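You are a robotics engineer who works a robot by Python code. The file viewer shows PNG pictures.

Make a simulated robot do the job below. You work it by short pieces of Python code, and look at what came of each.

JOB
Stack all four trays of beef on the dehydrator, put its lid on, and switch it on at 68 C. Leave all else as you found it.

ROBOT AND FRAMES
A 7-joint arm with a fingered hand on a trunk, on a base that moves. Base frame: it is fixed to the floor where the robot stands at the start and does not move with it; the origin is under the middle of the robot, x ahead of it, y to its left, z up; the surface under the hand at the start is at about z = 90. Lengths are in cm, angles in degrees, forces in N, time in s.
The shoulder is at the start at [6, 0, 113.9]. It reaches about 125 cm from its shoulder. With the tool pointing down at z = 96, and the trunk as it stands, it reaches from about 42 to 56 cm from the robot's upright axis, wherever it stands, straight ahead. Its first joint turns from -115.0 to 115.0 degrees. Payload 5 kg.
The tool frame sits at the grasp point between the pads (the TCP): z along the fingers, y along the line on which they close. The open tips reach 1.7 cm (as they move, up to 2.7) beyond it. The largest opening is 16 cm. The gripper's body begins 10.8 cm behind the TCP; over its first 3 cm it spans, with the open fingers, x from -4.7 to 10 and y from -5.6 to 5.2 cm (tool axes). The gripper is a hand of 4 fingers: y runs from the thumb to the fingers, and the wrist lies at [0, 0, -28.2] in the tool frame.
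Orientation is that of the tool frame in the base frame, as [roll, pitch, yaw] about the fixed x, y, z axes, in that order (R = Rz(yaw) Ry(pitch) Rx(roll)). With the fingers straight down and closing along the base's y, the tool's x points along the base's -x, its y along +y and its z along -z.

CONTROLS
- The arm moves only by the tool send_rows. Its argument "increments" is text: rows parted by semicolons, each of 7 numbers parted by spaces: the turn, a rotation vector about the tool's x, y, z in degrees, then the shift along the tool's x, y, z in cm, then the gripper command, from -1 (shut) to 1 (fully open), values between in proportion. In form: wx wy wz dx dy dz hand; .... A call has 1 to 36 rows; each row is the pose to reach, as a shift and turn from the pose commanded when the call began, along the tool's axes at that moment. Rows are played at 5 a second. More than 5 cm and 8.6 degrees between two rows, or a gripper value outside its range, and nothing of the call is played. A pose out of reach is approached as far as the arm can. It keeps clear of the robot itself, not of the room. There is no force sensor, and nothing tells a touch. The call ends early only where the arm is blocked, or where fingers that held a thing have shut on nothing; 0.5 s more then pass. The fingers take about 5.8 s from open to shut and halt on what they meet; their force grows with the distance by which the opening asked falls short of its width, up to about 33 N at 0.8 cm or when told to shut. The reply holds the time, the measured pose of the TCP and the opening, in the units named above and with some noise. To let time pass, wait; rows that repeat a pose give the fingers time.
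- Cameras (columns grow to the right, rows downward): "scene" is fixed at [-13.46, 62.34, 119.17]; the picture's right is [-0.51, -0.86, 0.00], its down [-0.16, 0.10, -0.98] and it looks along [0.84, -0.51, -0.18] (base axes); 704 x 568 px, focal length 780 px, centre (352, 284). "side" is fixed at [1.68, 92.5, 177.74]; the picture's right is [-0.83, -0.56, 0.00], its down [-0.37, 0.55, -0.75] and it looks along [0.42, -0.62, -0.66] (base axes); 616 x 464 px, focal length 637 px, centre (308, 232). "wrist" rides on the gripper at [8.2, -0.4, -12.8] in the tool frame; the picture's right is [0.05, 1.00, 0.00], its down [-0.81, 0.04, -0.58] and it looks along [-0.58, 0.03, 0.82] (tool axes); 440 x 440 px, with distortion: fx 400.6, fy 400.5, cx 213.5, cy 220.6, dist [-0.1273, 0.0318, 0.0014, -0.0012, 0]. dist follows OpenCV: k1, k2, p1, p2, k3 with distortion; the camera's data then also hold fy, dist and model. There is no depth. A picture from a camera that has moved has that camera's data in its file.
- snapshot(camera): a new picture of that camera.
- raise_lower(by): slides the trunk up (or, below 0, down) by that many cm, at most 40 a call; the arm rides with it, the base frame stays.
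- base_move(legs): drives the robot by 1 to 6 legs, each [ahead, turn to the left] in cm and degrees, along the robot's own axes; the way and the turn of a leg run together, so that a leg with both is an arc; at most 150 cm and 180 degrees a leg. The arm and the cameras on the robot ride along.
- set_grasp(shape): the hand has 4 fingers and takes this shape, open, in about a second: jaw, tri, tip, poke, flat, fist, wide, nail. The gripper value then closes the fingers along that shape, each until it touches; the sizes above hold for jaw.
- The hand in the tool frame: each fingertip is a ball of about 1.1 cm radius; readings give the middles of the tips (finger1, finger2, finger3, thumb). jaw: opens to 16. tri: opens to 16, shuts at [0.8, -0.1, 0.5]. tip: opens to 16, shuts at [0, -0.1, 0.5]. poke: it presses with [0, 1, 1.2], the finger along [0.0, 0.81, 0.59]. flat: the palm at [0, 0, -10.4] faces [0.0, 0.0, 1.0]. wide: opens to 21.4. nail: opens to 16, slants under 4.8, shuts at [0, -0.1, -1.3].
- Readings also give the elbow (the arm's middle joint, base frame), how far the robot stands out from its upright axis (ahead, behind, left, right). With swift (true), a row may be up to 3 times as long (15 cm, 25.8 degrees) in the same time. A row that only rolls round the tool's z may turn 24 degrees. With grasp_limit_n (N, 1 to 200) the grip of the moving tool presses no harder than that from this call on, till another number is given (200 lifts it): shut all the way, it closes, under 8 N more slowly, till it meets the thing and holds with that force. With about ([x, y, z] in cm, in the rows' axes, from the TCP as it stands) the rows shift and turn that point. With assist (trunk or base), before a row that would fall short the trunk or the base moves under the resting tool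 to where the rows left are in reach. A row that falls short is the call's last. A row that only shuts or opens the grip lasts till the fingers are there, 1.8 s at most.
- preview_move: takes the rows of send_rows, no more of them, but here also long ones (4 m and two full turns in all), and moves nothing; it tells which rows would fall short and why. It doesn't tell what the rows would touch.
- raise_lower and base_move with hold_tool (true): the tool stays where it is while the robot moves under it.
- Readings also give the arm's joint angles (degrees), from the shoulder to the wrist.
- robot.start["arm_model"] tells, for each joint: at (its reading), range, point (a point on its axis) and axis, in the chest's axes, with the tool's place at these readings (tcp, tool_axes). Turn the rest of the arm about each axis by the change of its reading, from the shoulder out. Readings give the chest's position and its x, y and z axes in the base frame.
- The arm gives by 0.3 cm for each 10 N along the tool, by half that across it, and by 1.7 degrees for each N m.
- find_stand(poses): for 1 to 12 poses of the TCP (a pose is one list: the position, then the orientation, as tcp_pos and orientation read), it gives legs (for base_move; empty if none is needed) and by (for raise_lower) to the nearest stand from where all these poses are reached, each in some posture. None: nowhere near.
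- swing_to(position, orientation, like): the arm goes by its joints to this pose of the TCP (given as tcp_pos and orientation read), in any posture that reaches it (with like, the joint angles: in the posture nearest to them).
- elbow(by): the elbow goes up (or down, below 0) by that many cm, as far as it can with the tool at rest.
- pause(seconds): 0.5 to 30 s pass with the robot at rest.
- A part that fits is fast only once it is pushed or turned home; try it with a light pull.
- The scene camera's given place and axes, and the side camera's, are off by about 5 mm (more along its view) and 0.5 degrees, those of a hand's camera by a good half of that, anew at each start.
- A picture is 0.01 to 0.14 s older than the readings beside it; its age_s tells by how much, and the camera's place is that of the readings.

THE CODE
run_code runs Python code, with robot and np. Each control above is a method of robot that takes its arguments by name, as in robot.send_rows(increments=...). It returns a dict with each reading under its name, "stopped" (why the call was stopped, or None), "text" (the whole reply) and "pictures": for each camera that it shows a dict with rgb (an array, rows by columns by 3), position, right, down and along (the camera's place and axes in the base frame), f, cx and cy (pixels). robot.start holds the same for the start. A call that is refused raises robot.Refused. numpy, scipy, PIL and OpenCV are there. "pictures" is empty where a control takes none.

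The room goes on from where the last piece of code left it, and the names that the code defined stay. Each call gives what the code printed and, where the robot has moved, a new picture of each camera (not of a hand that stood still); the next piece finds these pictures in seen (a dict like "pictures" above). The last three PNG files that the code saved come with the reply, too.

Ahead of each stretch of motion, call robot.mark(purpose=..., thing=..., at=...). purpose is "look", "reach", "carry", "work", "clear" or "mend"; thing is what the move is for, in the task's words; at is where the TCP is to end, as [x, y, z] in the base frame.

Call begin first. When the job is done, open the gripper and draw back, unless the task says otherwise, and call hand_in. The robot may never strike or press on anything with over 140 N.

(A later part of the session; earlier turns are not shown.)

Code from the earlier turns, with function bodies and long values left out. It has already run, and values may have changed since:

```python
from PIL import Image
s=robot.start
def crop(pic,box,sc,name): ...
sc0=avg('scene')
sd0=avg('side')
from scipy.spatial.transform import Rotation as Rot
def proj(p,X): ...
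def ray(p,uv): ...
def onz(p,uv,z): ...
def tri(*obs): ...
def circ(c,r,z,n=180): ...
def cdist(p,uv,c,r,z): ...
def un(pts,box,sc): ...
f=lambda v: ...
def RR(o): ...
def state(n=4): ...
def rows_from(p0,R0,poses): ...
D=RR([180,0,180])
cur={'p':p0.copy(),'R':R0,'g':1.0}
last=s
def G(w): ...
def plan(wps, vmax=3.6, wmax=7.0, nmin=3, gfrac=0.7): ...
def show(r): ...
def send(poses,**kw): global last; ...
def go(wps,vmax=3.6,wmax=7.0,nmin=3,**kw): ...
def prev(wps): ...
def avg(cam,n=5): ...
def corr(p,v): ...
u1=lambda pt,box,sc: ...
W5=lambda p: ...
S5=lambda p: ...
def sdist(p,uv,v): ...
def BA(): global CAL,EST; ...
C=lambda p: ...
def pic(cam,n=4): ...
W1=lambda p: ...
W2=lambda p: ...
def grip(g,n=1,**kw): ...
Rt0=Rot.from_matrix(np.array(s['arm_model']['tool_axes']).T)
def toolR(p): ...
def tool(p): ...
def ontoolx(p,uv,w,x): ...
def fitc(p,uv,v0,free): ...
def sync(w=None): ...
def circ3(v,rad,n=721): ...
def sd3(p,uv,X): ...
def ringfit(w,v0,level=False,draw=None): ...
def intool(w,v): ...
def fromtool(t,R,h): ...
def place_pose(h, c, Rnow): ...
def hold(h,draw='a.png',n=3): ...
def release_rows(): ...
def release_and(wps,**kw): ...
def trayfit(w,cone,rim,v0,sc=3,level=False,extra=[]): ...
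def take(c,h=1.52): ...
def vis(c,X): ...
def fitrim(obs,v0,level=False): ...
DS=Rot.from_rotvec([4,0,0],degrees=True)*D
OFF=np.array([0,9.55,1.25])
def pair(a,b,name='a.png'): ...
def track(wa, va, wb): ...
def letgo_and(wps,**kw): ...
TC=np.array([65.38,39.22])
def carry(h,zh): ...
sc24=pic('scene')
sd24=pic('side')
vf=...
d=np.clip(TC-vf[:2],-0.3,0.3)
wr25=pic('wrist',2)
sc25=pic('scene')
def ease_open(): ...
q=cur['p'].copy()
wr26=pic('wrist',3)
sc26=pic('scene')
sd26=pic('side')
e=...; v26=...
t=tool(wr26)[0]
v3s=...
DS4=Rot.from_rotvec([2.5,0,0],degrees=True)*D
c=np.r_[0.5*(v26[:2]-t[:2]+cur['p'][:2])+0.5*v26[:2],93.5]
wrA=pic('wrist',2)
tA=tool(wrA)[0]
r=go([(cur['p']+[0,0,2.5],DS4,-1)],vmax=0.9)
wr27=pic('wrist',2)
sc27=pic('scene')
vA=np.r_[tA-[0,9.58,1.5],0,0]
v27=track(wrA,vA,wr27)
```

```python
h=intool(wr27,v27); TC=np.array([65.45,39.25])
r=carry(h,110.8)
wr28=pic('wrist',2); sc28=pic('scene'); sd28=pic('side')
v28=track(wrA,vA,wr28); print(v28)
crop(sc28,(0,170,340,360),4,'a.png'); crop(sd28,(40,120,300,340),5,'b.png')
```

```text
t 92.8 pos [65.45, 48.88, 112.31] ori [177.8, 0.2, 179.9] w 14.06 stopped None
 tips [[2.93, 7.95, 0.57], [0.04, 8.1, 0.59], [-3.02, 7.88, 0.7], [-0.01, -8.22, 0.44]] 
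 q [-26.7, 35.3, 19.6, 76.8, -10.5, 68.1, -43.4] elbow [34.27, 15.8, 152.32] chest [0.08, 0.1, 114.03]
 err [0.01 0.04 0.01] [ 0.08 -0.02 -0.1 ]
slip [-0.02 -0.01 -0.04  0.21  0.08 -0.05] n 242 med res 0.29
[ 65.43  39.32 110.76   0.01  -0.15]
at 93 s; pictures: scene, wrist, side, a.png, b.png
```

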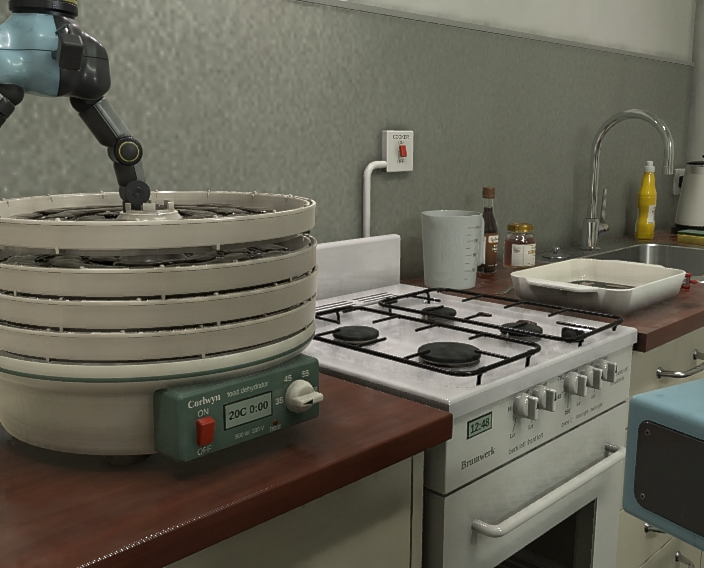

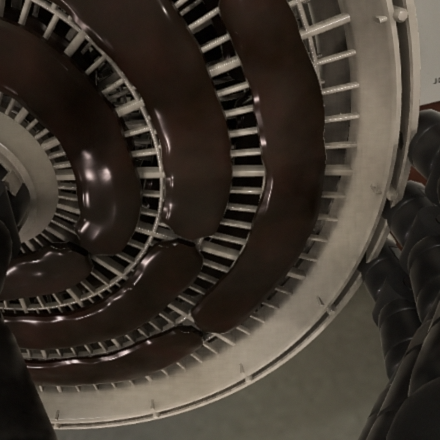

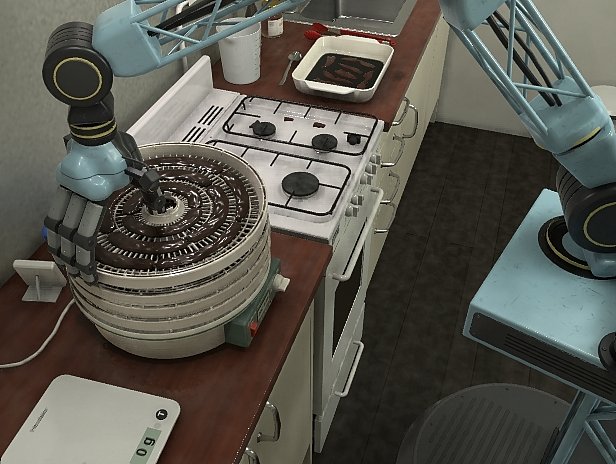

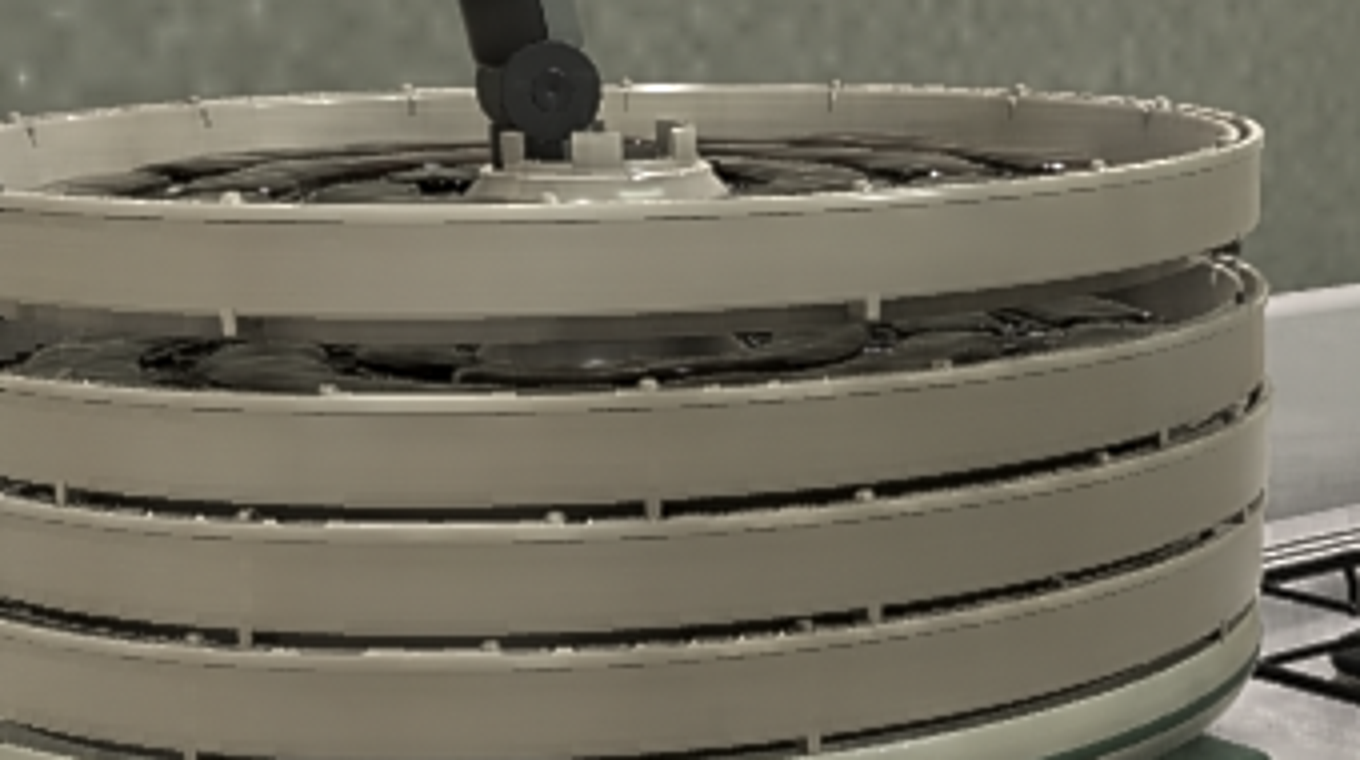

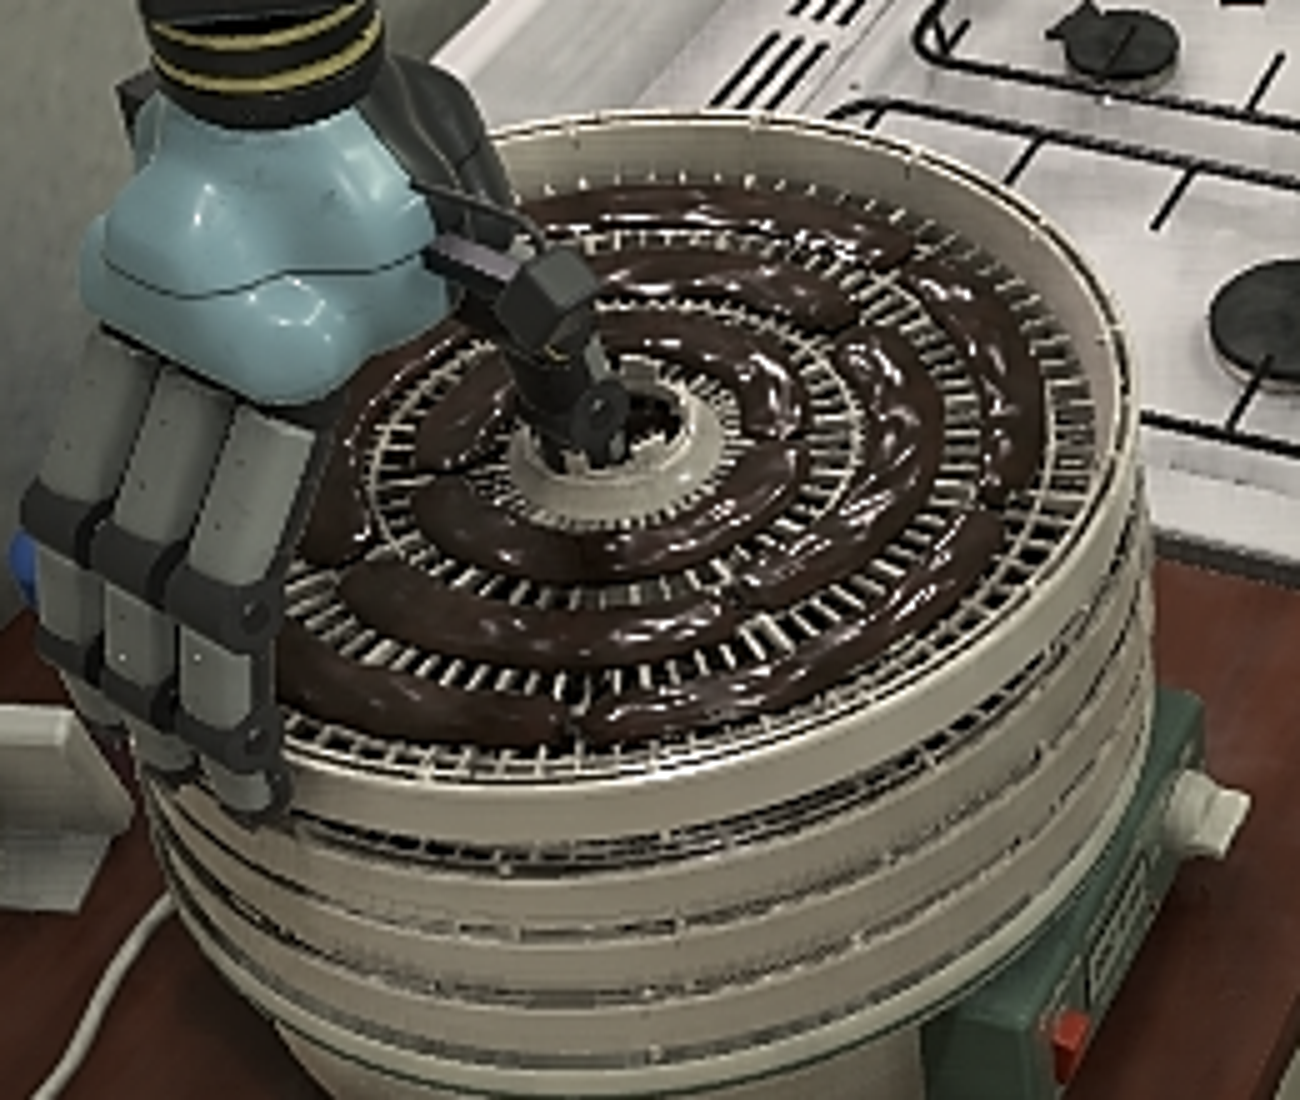

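```python
crop(sd28,(215,85,395,175),8,'a.png'); crop(sc28,(400,270,640,370),6,'b.png'); crop(sc0,(400,270,640,370),6,'c.png')
vf,e=fitrim([(sc28,un([(1266,135),(400,208),(800,195),(1100,170),(0,193),(700,84),(250,98),(1070,94)],(0,170),4)),(sd28,un([(1140,410),(520,799),(300,765),(900,140),(900,712),(1080,270),(680,107),(490,131),(700,785),(1090,555)],(40,120),5))],[65,39,112.7,0,0]); print(vf,e)
```

```text
[ 65.14  39.39 112.61  -0.21  -0.15] 0.985333308366921
at 93 s; pictures: a.png, b.png, c.png
```

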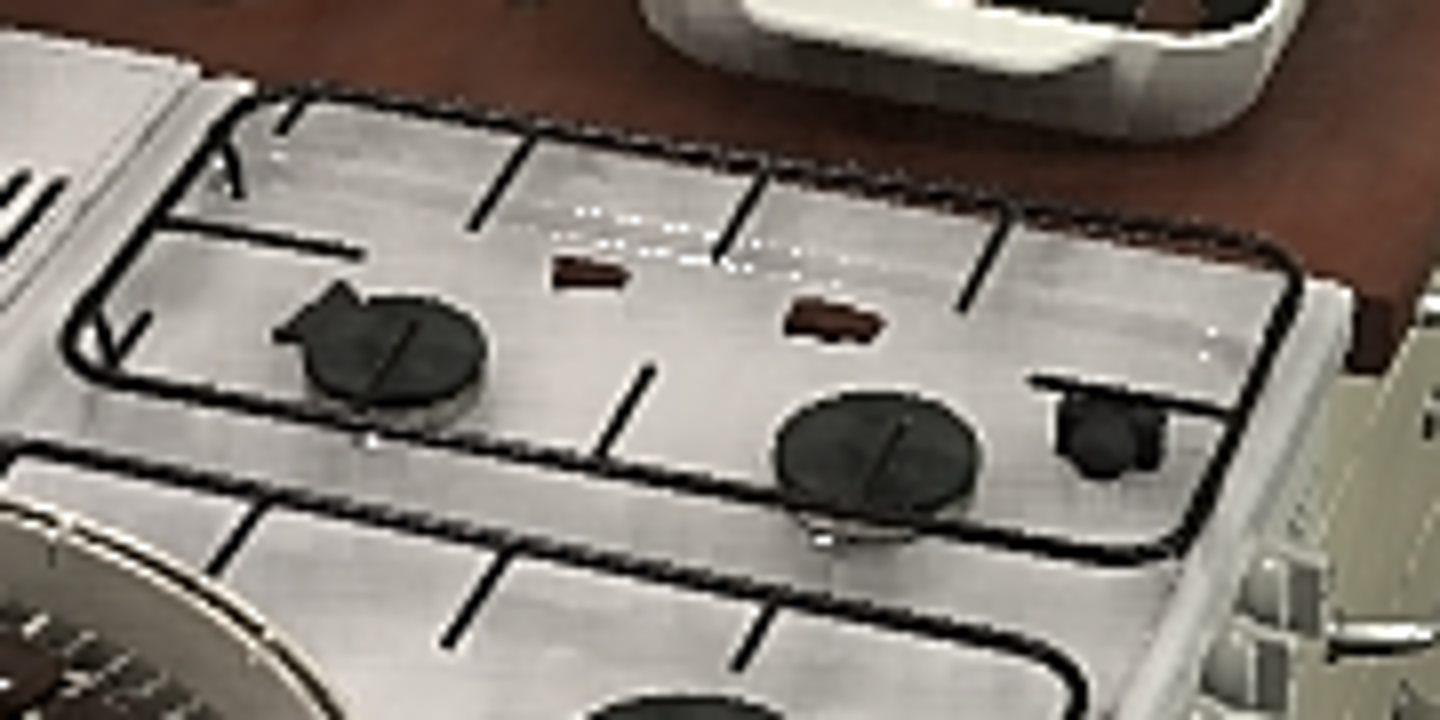

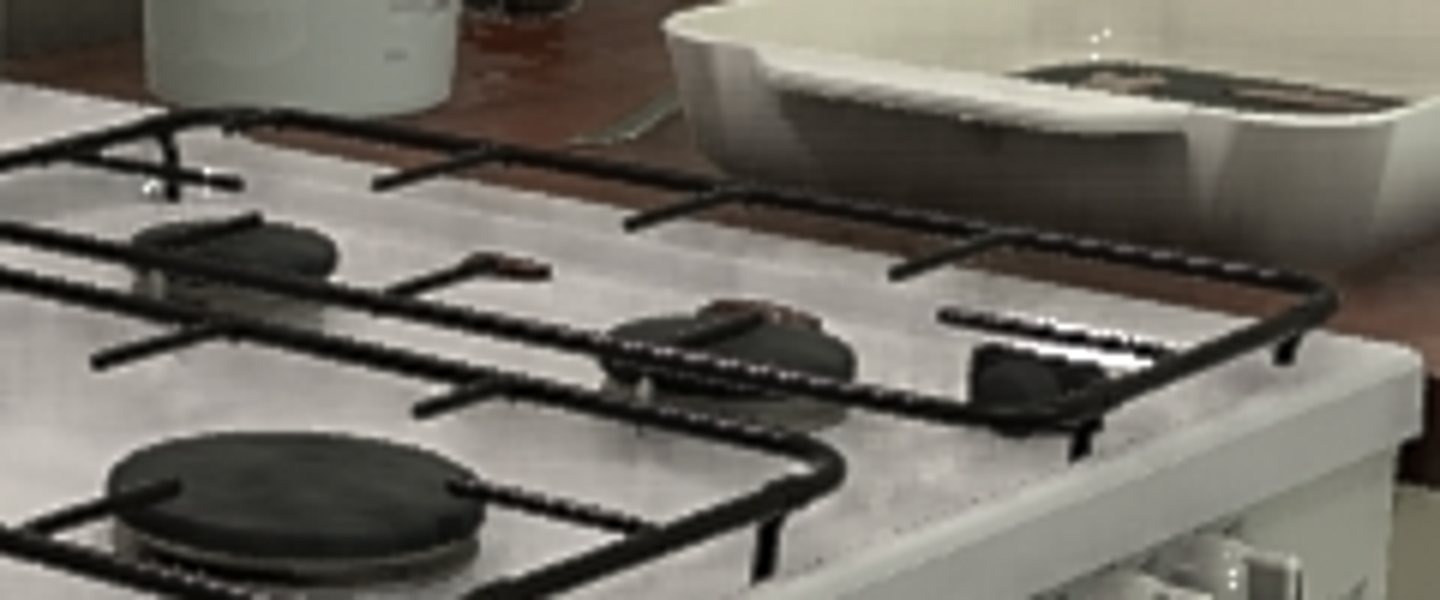

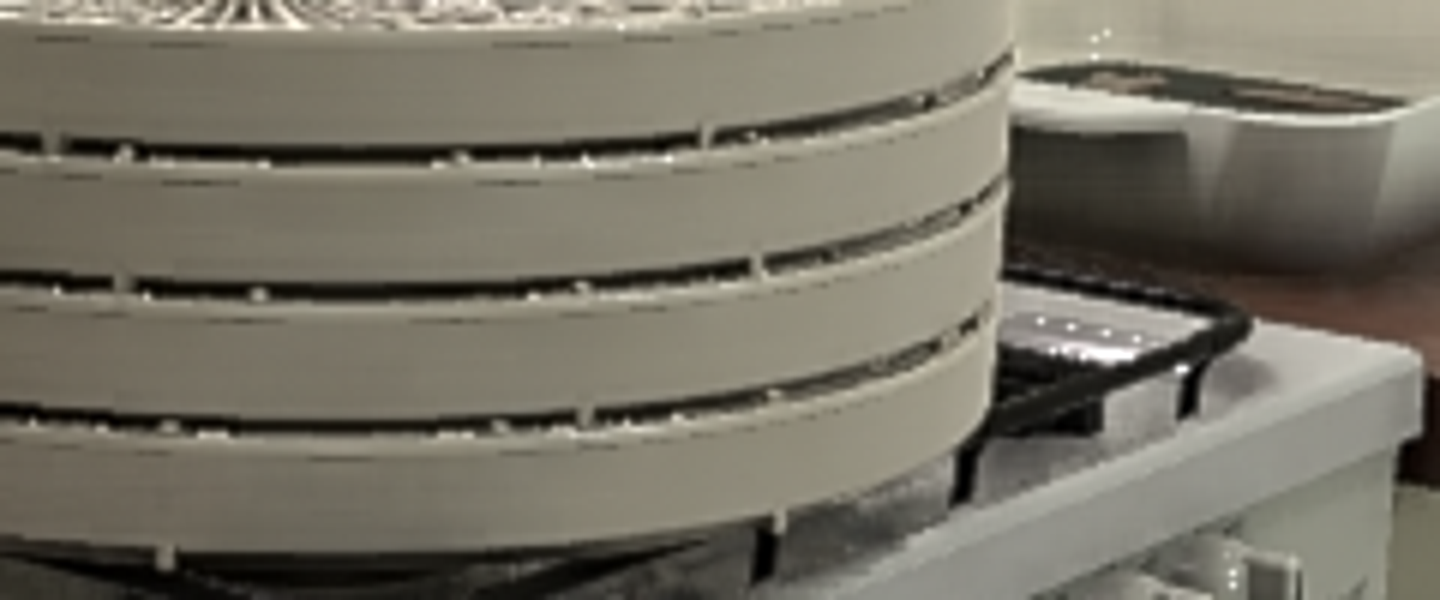

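```python
for a_,b_ in(((1190,365),(1288,335)),((968,447),(1083,422)),((1245,322),(1330,298)),((765,525),(769,520))):
    A_=onz(C(sc0),u1(a_,(400,270),6),92.3)[0]; B_=onz(C(sc28),u1(b_,(400,270),6),92.3)[0]; print(A_,B_,B_-A_)
d=np.clip(TC-0.5*(vf[:2]+v28[:2]),-0.3,0.3)*[1,0.5]
r=go([(cur['p']+[*d,-1.5],cur['R'],-1)],vmax=0.8)
wr29=pic('wrist',2); sc29=pic('scene'); print(track(wrA,vA,wr29))
crop(sc29,(0,170,340,380),4,'a.png')
```

```text
[ 60.79 -23.2   92.3 ] [ 61.68 -27.61  92.3 ] [ 0.89 -4.42  0.  ]
[ 58.08 -13.11  92.3 ] [ 58.33 -16.97  92.3 ] [ 0.25 -3.86  0.  ]
[ 63.14 -27.76  92.3 ] [ 63.84 -31.66  92.3 ] [ 0.7 -3.9  0. ]
[55.73 -4.83 92.3 ] [55.97 -5.17 92.3 ] [ 0.24 -0.34  0.  ]
t 94.0 pos [65.58, 48.89, 110.9] ori [177.7, 0.2, 179.9] w 14.06 stopped None
 tips [[2.91, 8.05, 0.75], [0.04, 8.1, 0.59], [-3.02, 7.88, 0.7], [-0.01, -8.22, 0.44]] 
 q [-26.5, 35.9, 19.5, 77.6, -10.6, 66.7, -43.5] elbow [34.57, 15.78, 151.85] chest [0.09, 0.1, 114.04]
 err [-0.03  0.1   0.1 ] [ 0.18 -0.02 -0.1 ]
slip [-0.01 -0.01 -0.03  0.15  0.27 -0.04] n 242 med res 0.27
[ 65.73  39.18 109.42   0.11  -0.02]
at 94 s; pictures: scene, wrist, side, a.png
```

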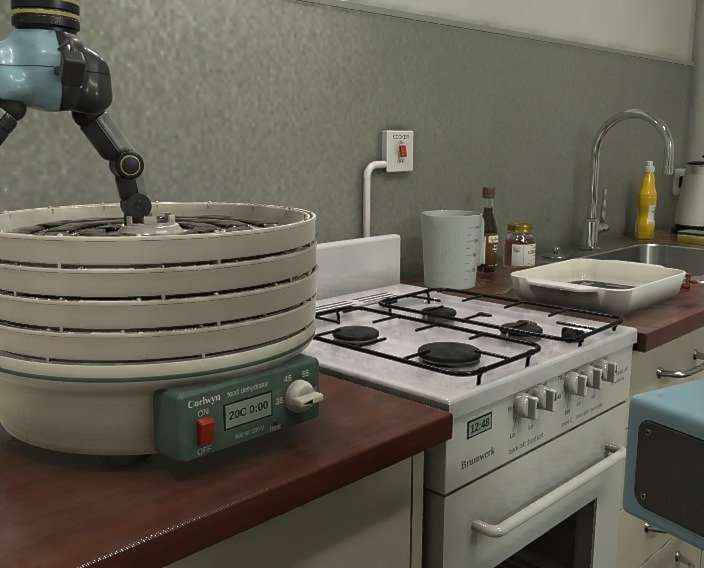

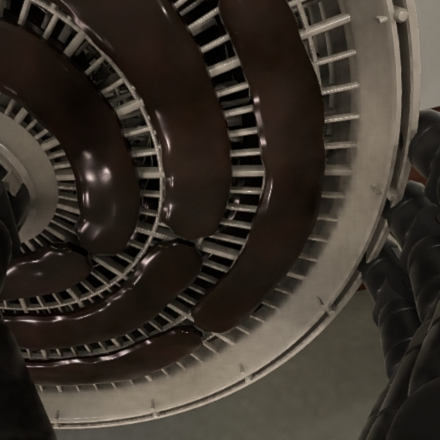

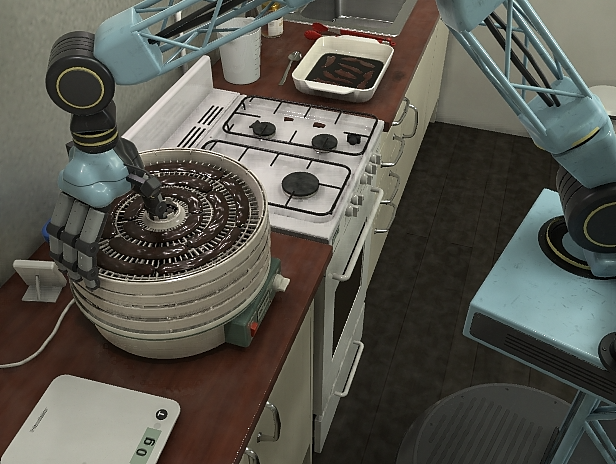

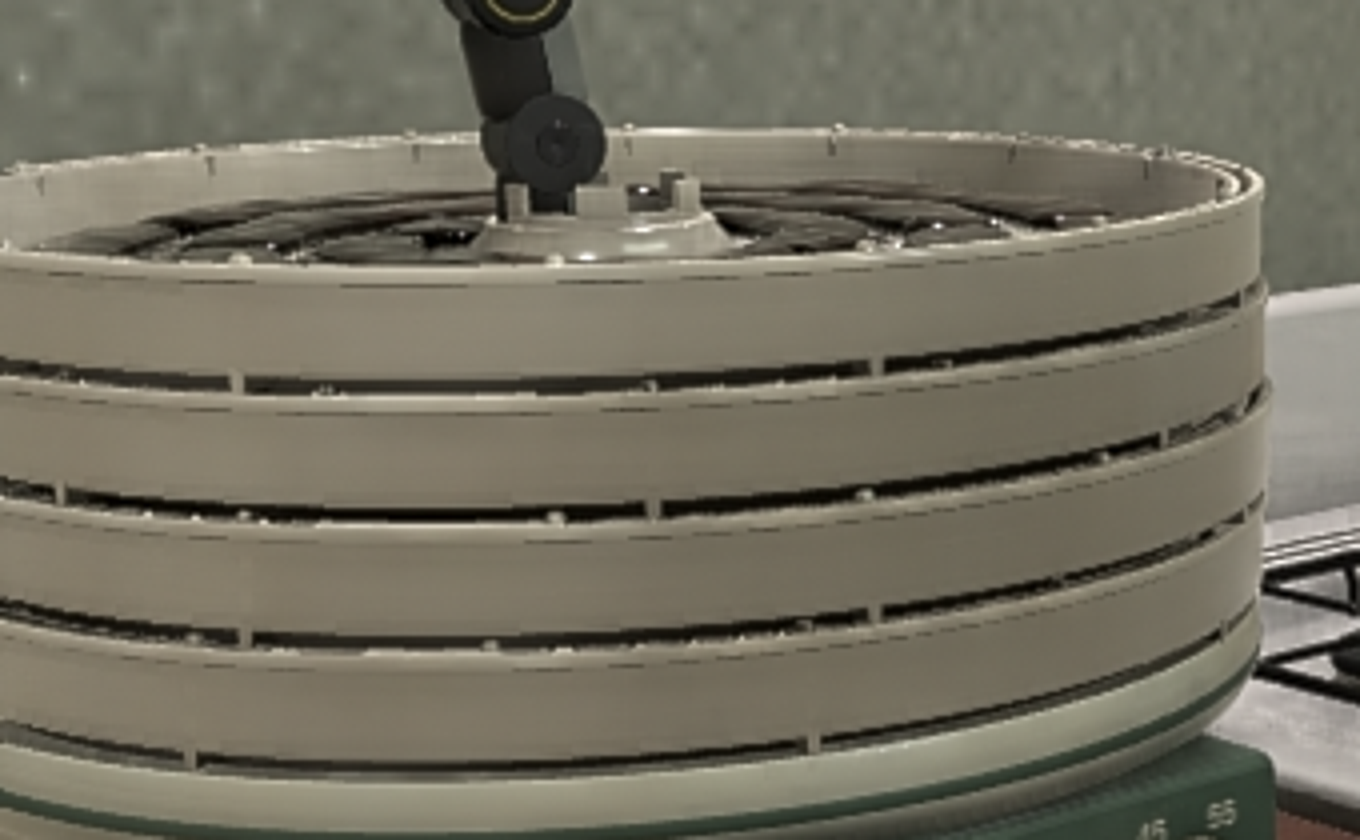

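```python
def YZ(yaw,tilt=0): return Rot.from_euler('z',yaw,degrees=True)*Rot.from_euler('y',-tilt,degrees=True)*D
RL=YZ(90,20); PL=np.array([54,63,122.])
prev([(cur['p']+[0,0,5],cur['R'],1),(PL,RL,1)])
robot.mark(purpose='clear',thing='fourth tray of beef',at=list(cur['p']+[0,0.2,5]))
r=ease_open(); q=cur['p'].copy()
assert r['grip_width']>15.2
robot.mark(purpose='look',thing='lid',at=list(PL))
r=go([(q+[0,0,5],cur['R'],G(15.7)),(PL,RL,1)],vmax=3.0,wmax=8)
wr30=pic('wrist',4); sc30=pic('scene'); sd30=pic('side')
crop(wr30,(0,0,440,440),3,'a.png')
```

```text
every row is in reach
fingertips at the last pose, as now bent (base frame): [[45.9, 60.4, 120.3], [45.8, 63.2, 121.4], [46.0, 66.1, 122.3], [62.2, 63.2, 121.5]]
t 96.1 pos [65.55, 49.09, 110.75] ori [177.9, 0.3, 179.8] w 15.75 stopped None
 tips [[2.96, 8.96, 0.55], [-0.03, 8.87, 0.62], [-3.03, 8.9, 0.61], [0.02, -9.22, 0.42]] 
 q [-26.7, 36.1, 19.4, 77.4, -10.8, 66.8, -43.3] elbow [34.44, 16.16, 151.8] chest [0.08, 0.09, 114.03]
 err [-0.06  0.1  -0.05] [-0.02 -0.12 -0.2 ]
t 100.0 pos [53.98, 63.12, 122.04] ori [-179.8, 19.8, -90.1] w 15.86 stopped None
 tips [[2.94, 9.01, 0.51], [0.02, 9.02, 0.56], [-2.93, 8.95, 0.61], [-0.05, -9.33, 0.43]] 
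 q [-19.8, 32.4, 44.6, 78.9, -13.2, 60.0, -118.8] elbow [32.75, 12.72, 154.76] chest [0.0, 0.15, 113.81]
 err [-0.02  0.12  0.04] [-0.2  -0.19 -0.17]
at 100 s; pictures: scene, wrist, side, a.png
```

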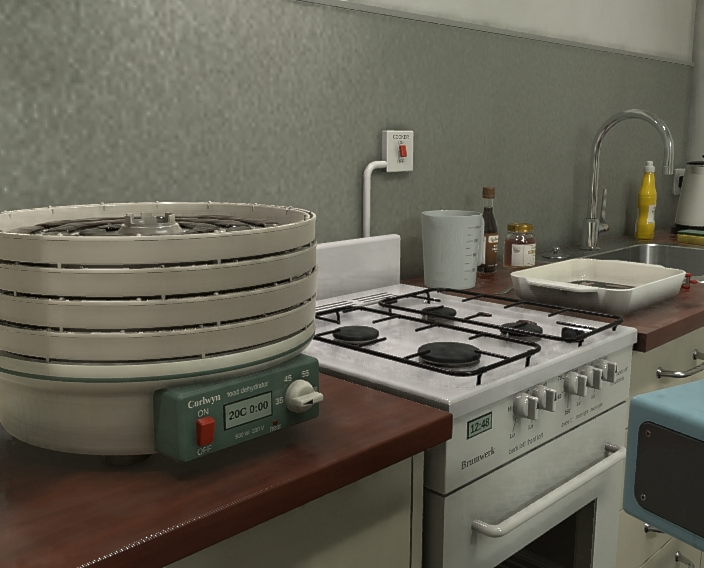

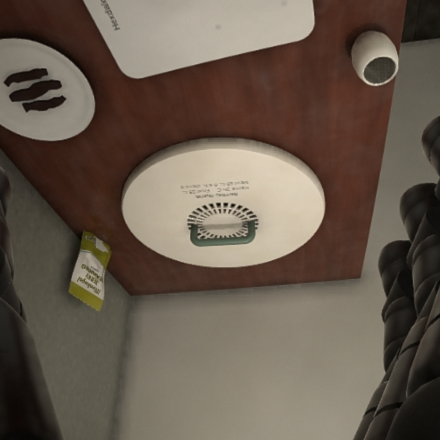

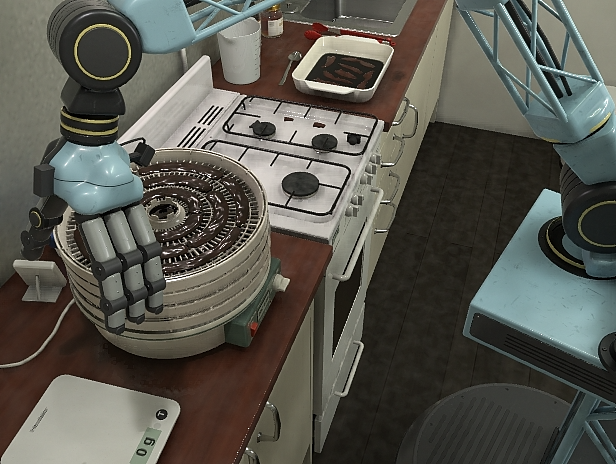

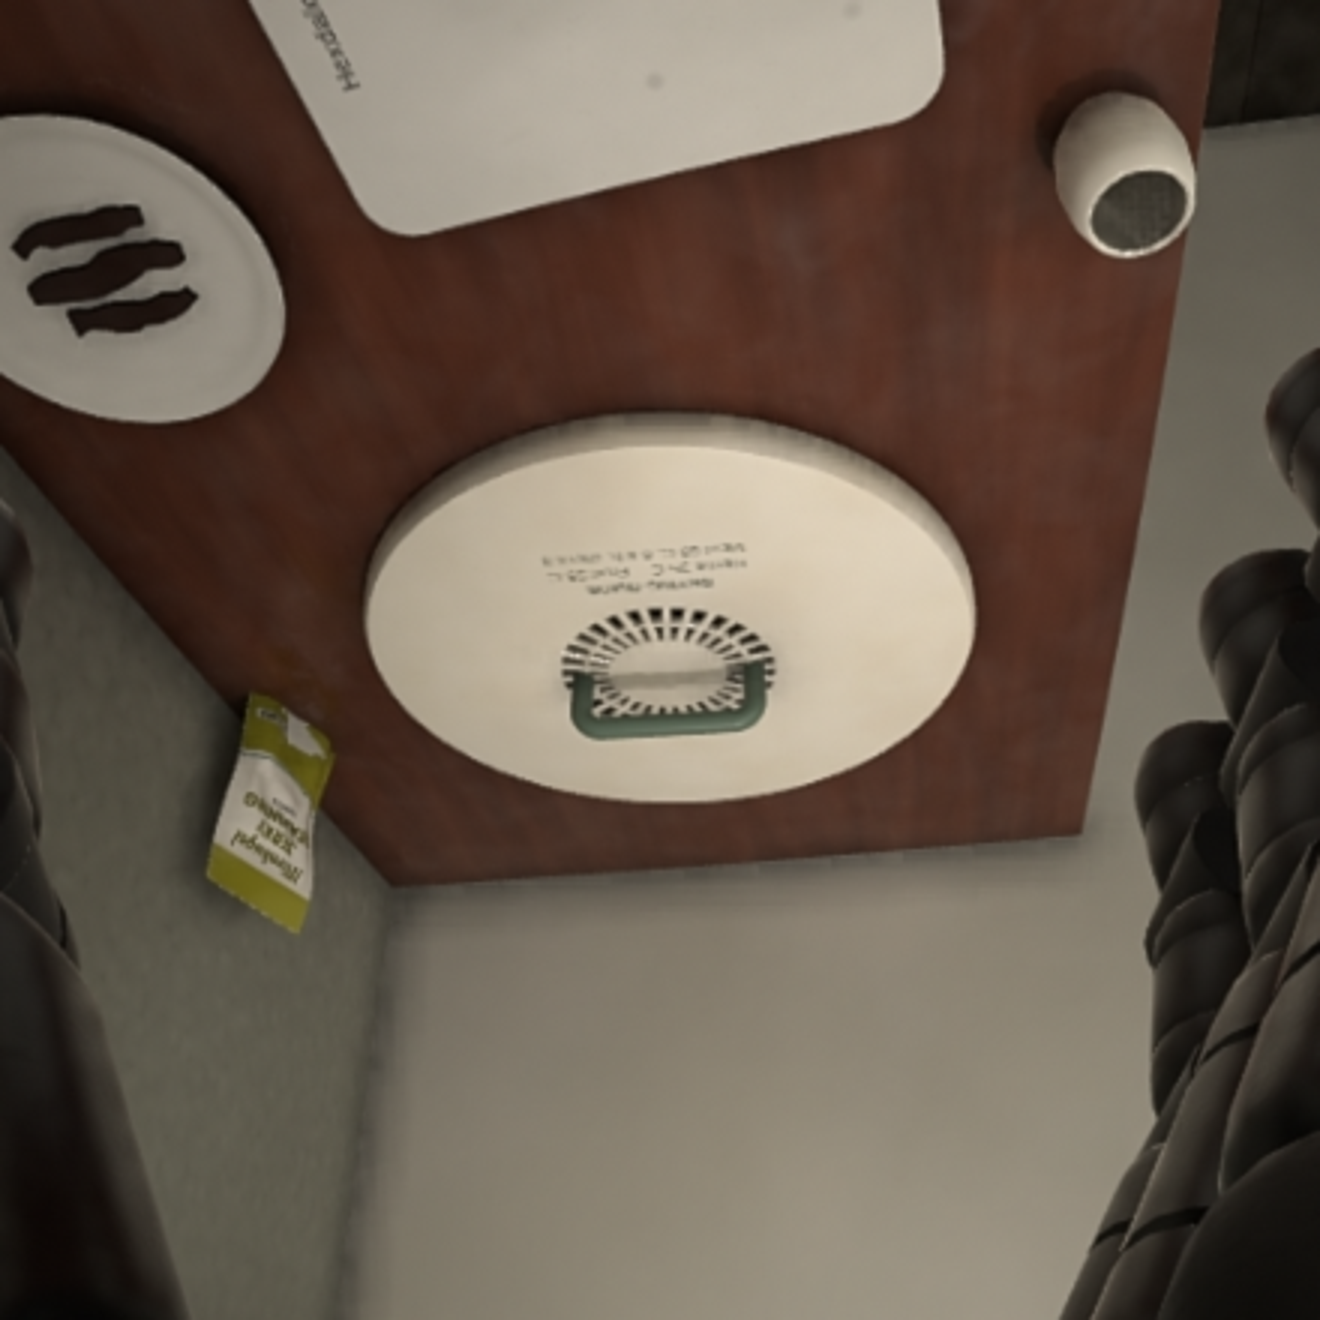

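```python
c30=C(wr30)
lt=un([(365,620),(976,625),(670,445),(670,803),(450,502),(880,495),(450,745),(900,742)],(0,0),3)
vl,e=fitrim([(wr30,lt)],[50,105,92.5,0,0],True); print(vl,e)
print('bottom',onz(c30,un([(660,411)],(0,0),3),90))
for z in (93,): print('feet',onz(c30,un([(578,680),(757,668)],(0,0),3),z))
for z in (95,96,97): print('bar',onz(c30,un([(590,728),(750,718)],(0,0),3),z))
print('corners',onz(c30,un([(392,887),(1082,833),(1218,0),(0,440)],(0,0),3),90)); print('speaker',onz(c30,un([(1110,140)],(0,0),3),90),'floor wall',onz(c30,un([(1205,128),(1319,115)],(0,0),3),0))
im=Image.fromarray(wr30['rgb']).crop((150,160,300,270)).rotate(180).resize((1200,880),Image.BICUBIC); im.save('a.png')
print(robot.find_stand(poses=[[vl[0],vl[1],96,180,0,-90],[vl[0],vl[1],118,180,0,-90]])['text'])
print(robot.find_stand(poses=[[vl[0],vl[1],96,180,0,-90],[vl[0],vl[1],118,180,0,-90],[65.5,39.2,116,180,0,-90],[65.5,39.2,122,180,0,-90]])['text'])
prev([([vl[0],vl[1],96],YZ(90,0),1)]); prev([([vl[0],vl[1],96],YZ(90,45),1)])
print(last['text'])
```

```text
[ 51.19 107.07  92.01   0.     0.  ] 0.32443118183617714
bottom [[52.71 89.86 90.  ]]
feet [[ 56.35 107.95  93.  ]
 [ 46.38 106.03  93.  ]]
bar [[ 55.57 109.84  95.  ]
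 [ 46.59 108.11  95.  ]]
bar [[ 55.54 108.22  96.  ]
 [ 46.8  106.53  96.  ]]
bar [[ 55.5  106.59  97.  ]
 [ 47.02 104.96  97.  ]]
corners [[ 72.13 144.57  90.  ]
 [ 18.37 130.49  90.  ]
 [ 34.57  68.94  90.  ]
 [ 85.2   93.19  90.  ]]
speaker [[36.57 74.64 90.  ]] floor wall [[-13.42 123.1    0.  ]
 [-26.61 119.83   0.  ]]
legs: [[0.0, 80.5], [45.62, 0.0], [0.0, -80.5]]
by: 10.0
legs: [[0.0, 80.5], [45.62, 0.0], [0.0, -80.5]]
by: 10.0
would fall short: row 1 (row 1: the arm is stretched; short by 24.4 cm and 9.0 degrees; no clear posture reaches the last pose from here; with assist the robot looks for a place from which the rows are in reach)
fingertips at the last pose, as now bent (base frame): [[42.2, 104.1, 95.3], [42.2, 107.1, 95.3], [42.2, 110.1, 95.3], [60.5, 107.1, 95.6]]
would fall short: row 1 (row 1: the arm is stretched; short by 3.0 cm and 1.0 degrees; no clear posture reaches the last pose from here; it does with the base 30.0 cm ahead and 0.0 to the left; with assist the robot looks for a place from which the rows are in reach)
fingertips at the last pose, as now bent (base frame): [[42.2, 105.4, 93.4], [42.2, 107.5, 95.5], [42.1, 109.6, 97.6], [60.5, 107.4, 95.7]]
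time_s: 100.0
tcp_pos: [53.98, 63.12, 122.04]
orientation: [-179.8, 19.8, -90.1]
grip_width: 15.86
shape: jaw
fingertips: [[2.94, 9.01, 0.51], [0.02, 9.02, 0.56], [-2.93, 8.95, 0.61], [-0.05, -9.33, 0.43]]
joint angles: [-19.8, 32.4, 44.6, 78.9, -13.2, 60.0, -118.8]
elbow: [32.75, 12.72, 154.76]
joints allow a turn about the tool's z of: [320.0, -80.0]
trunk travel left (down, up): [-49.4, 49.6]
robot x, y, heading: [-0.19, -0.25, -0.2]
stands out: [64.8, 31.0, 67.6, 35.0]
chest position: [0.0, 0.15, 113.81]
chest axes: [[1.0, 0.0, 0.0], [0.0, 1.0, -0.0003], [0.0, 0.0003, 1.0]]
at 100 s; pictures: scene, wrist, side, a.png
```

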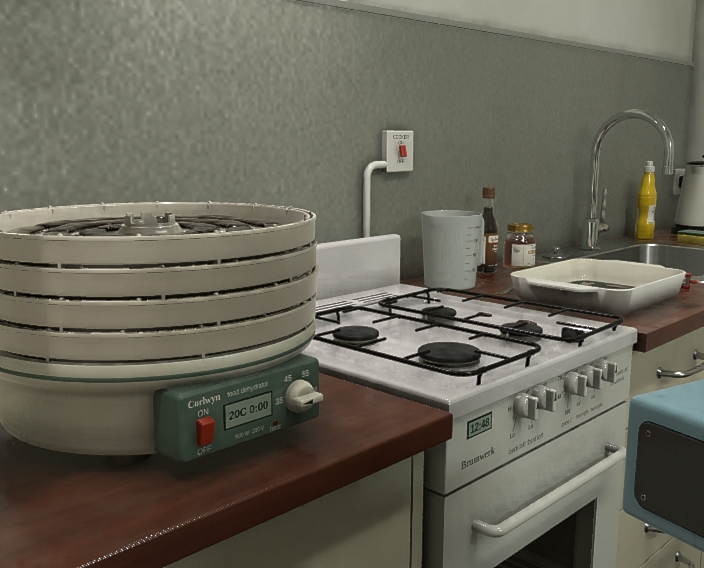

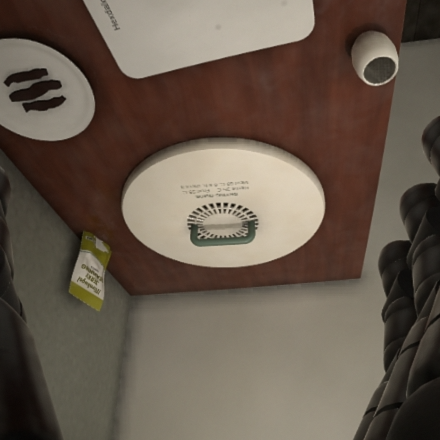

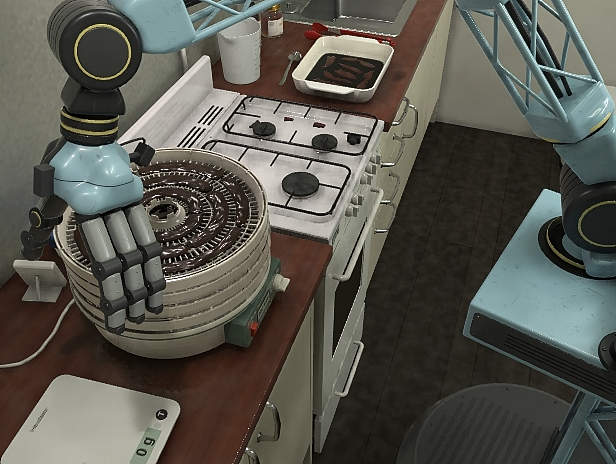

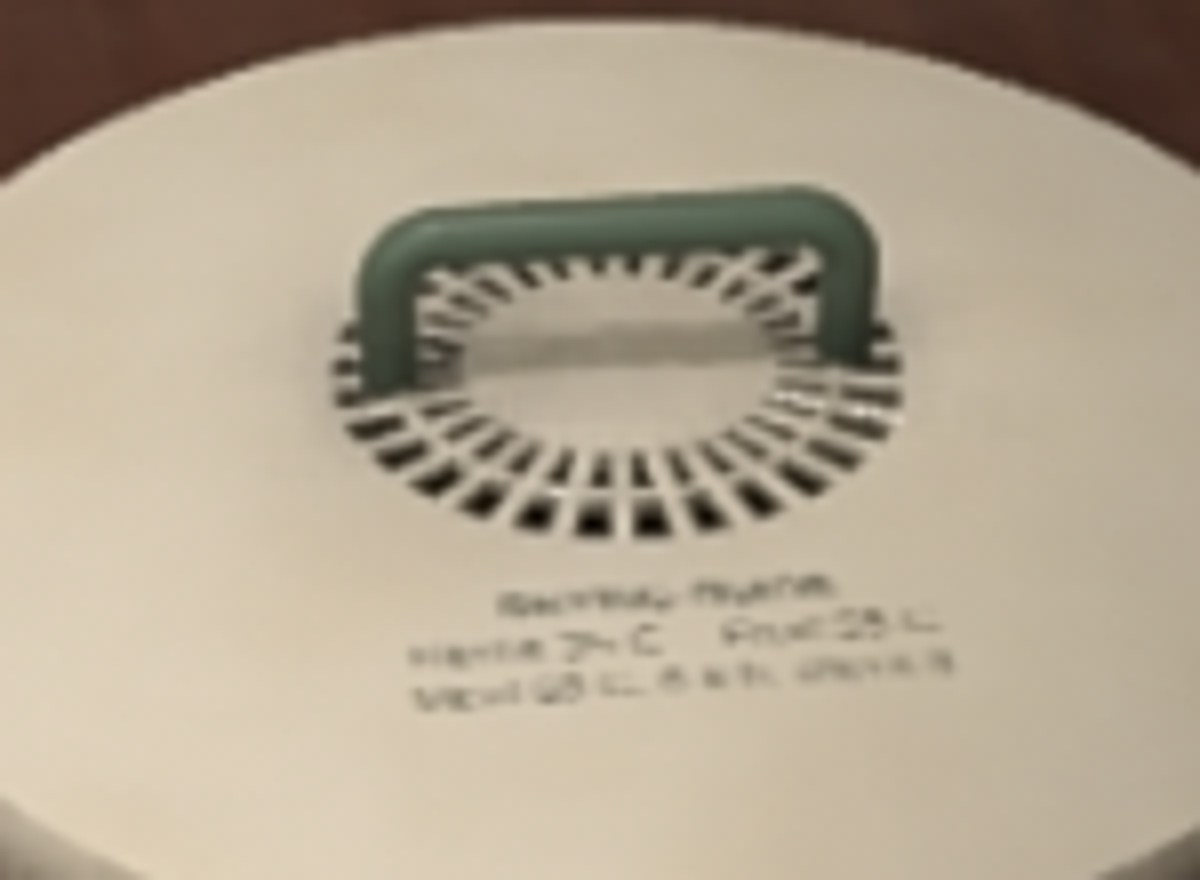

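```python
def frame(z,x):
    z=np.array(z,float); z/=np.linalg.norm(z); x=np.array(x,float); x-=z*(x@z); x/=np.linalg.norm(x); return Rot.from_matrix(np.c_[x,np.cross(z,x),z])
def dirv(h,p): h,p=np.radians([h,p]); return np.array([np.cos(h)*np.cos(p),np.sin(h)*np.cos(p),-np.sin(p)])
def RD(roll,pitch=12,head=13): return frame(dirv(head,pitch),[0,0,1])*Rot.from_euler('z',roll,degrees=True)
def ps(p,R): return [float(x) for x in (*p,*R.as_euler('xyz',degrees=True))]
K=np.array([47.8,29.85,95.4])
lidp=[ps([51.2,107.1,96.5],YZ(11)),ps([51.2,107.1,112],YZ(11)),ps([65.5,39.2,118],YZ(0)),ps([65.5,39.2,123],YZ(0))]
dial=[ps(K,RD(-90)),ps(K,RD(0)),ps(K,RD(90)),ps(K-6*dirv(13,12),RD(-90))]
gr=[ps([64,-16,93],YZ(0))]
for n,pp in(('lid',lidp),('dial',dial),('lid+dial',lidp+dial),('lid+gr',lidp+gr),('all',lidp+dial+gr),('dial+gr',dial+gr)): print(n,robot.find_stand(poses=pp)['text'].replace('\n',' '))
AM=s['arm_model']
def fk(q):
    P=np.array(AM['point']+[AM['tcp']],float); A=np.array(AM['axis'],float); R=Rot.identity()
    for i in range(7):
        r_=Rot.from_rotvec(A[i]/np.linalg.norm(A[i])*np.radians(q[i]-AM['at'][i])); P[i+1:]=P[i]+r_.apply(P[i+1:]-P[i]); A[i+1:]=r_.apply(A[i+1:]) if i<6 else A[i+1:]; R=r_*R
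    return P,R*Rt0
P_,R_=fk(last['joint angles']); print(P_[-1]+last['chest position'],R_.as_euler('xyz',degrees=True))
for z in(100,103): print('chest',onz(C(sd0),[[470,305],[543,189],[615,370]],z))
print(tri((C(sd0),[470,307]),(C(sc0),[632,400])),tri((C(sd0),[463,333]),(C(sc0),[624,510])))
for z in(15,25,35): print('base',onz(C(sd0),[[396,462],[430,407],[505,383],[570,404]],z))
```

```text
lid legs: [[0.0, 80.5], [45.62, 0.0], [0.0, -80.5]] by: 0.0
dial legs: [] by: 20.0
lid+dial legs: [[0.0, -90.0], [-45.0, 0.0], [0.0, 90.0]] by: 20.0
lid+gr legs: [[0.0, 80.5], [45.62, 0.0], [0.0, -80.5]] by: 0.0
all legs: [[0.0, 80.5], [45.62, 0.0], [0.0, -80.5]] by: 20.0
dial+gr legs: [] by: 20.0
[ 53.84  63.21 121.95] [-179.8    19.81  -89.99]
chest [[ 17.95  20.53 100.  ]
 [ 18.14 -15.96 100.  ]
 [ -4.79  20.51 100.  ]]
chest [[ 17.32  23.32 103.  ]
 [ 17.5  -11.77 103.  ]
 [ -4.55  23.29 103.  ]]
(array([ 17.03,  23.94, 103.38]), [array([ 0.6, -0.3]), array([-1.5,  0.6])]) (array([17.43, 23.09, 95.76]), [array([-0.7,  0.5]), array([ 2. , -0.9])])
base [[ 29.99   6.19  15.  ]
 [ 29.83 -14.62  15.  ]
 [ 14.65 -34.85  15.  ]
 [ -3.89 -38.5   15.  ]]
base [[ 28.24  11.49  25.  ]
 [ 28.09  -8.04  25.  ]
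 [ 13.84 -27.02  25.  ]
 [ -3.55 -30.45  25.  ]]
base [[ 26.49  16.79  35.  ]
 [ 26.35  -1.45  35.  ]
 [ 13.04 -19.19  35.  ]
 [ -3.22 -22.39  35.  ]]
at 100 s; pictures: scene, wrist, side
```

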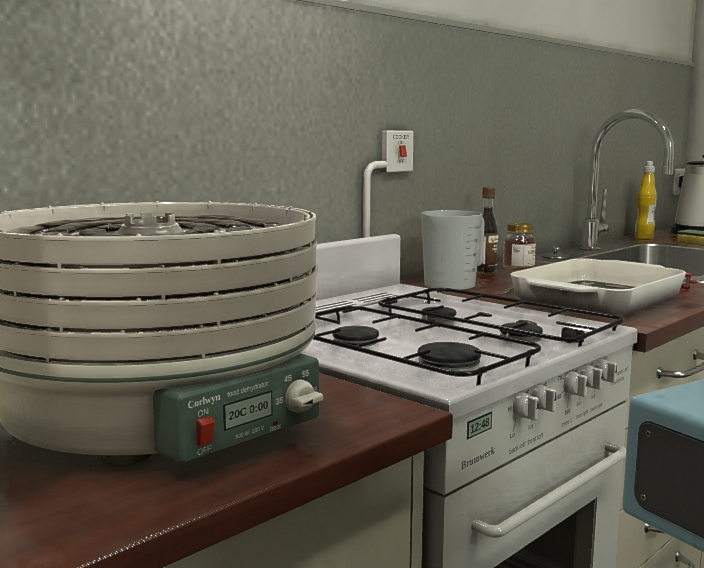

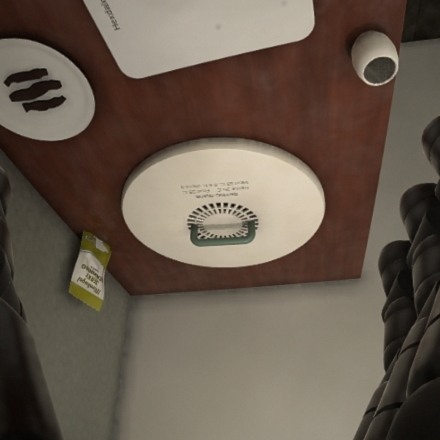

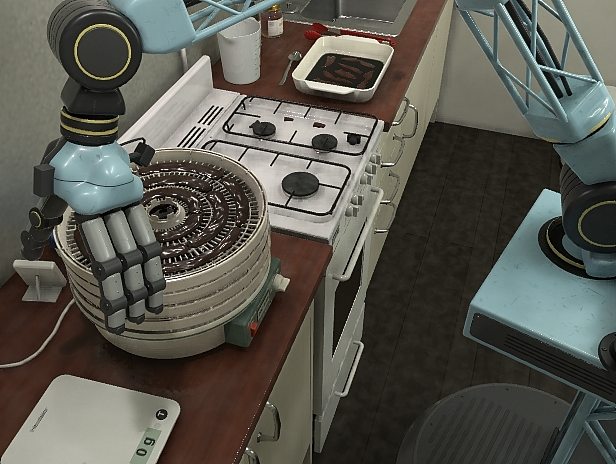

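```python
robot.mark(purpose='reach',thing='lid',at=[51.2,107.1,96.5])
r=robot.base_move(legs=[[-10,-85],[-33,0],[-14,55]],hold_tool=True); last=r; print(r['text'])
```

```text
time_s: 110.8
tcp_pos: [54.06, 62.88, 122.1]
orientation: [-179.6, 20.1, -90.0]
grip_width: 15.86
shape: jaw
fingertips: [[2.94, 9.01, 0.51], [0.02, 9.02, 0.56], [-2.93, 8.95, 0.61], [-0.05, -9.33, 0.43]]
joint angles: [-88.0, 46.5, 55.8, 61.8, -27.8, 70.0, -118.5]
elbow: [31.04, 12.91, 146.54]
trunk travel left (down, up): [-49.4, 49.6]
robot x, y, heading: [-6.26, 4.68, -71.5]
stands out: [31.0, 43.5, 86.7, 35.0]
chest position: [-6.5, 4.61, 114.02]
chest axes: [[0.3158, -0.9488, 0.0], [0.9488, 0.3158, -0.0004], [0.0004, 0.0001, 1.0]]
cut short: leg 1
at 111 s; pictures: scene, wrist, side
```

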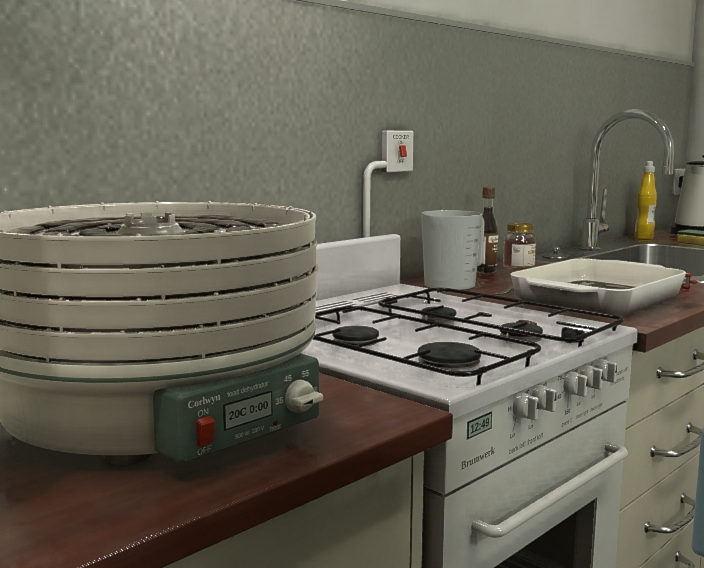

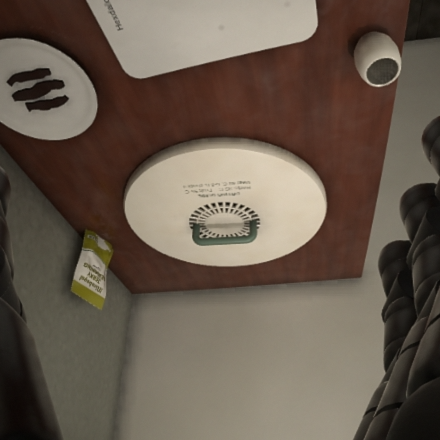

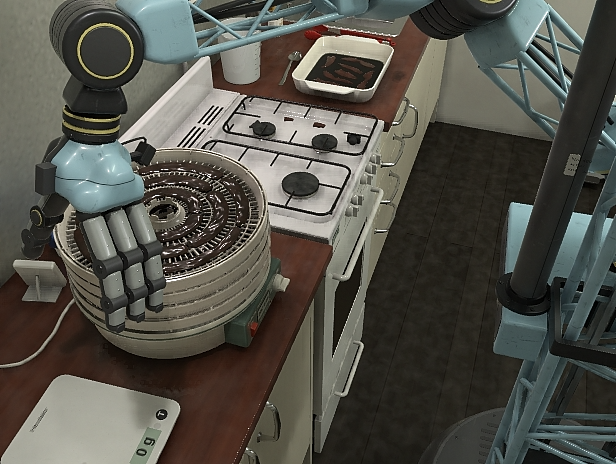

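```python
r=robot.base_move(legs=[[-48,-10],[0,54]],hold_tool=True); last=r; print(r['text'])
```

```text
time_s: 128.9
tcp_pos: [53.69, 64.88, 122.0]
orientation: [-179.8, 20.3, -88.1]
grip_width: 15.86
shape: jaw
fingertips: [[2.94, 9.01, 0.51], [0.02, 9.02, 0.56], [-2.93, 8.95, 0.61], [-0.05, -9.33, 0.43]]
joint angles: [10.8, 32.6, 63.5, 88.8, -10.4, 68.3, -158.0]
elbow: [13.22, 34.53, 155.13]
trunk travel left (down, up): [-49.4, 49.6]
robot x, y, heading: [-17.14, 51.07, -26.2]
stands out: [69.0, 31.0, 50.3, 35.0]
chest position: [-17.47, 51.06, 113.93]
chest axes: [[0.8978, -0.4403, -0.0002], [0.4403, 0.8978, -0.0001], [0.0002, 0.0, 1.0]]
at 129 s; pictures: scene, wrist, side
```

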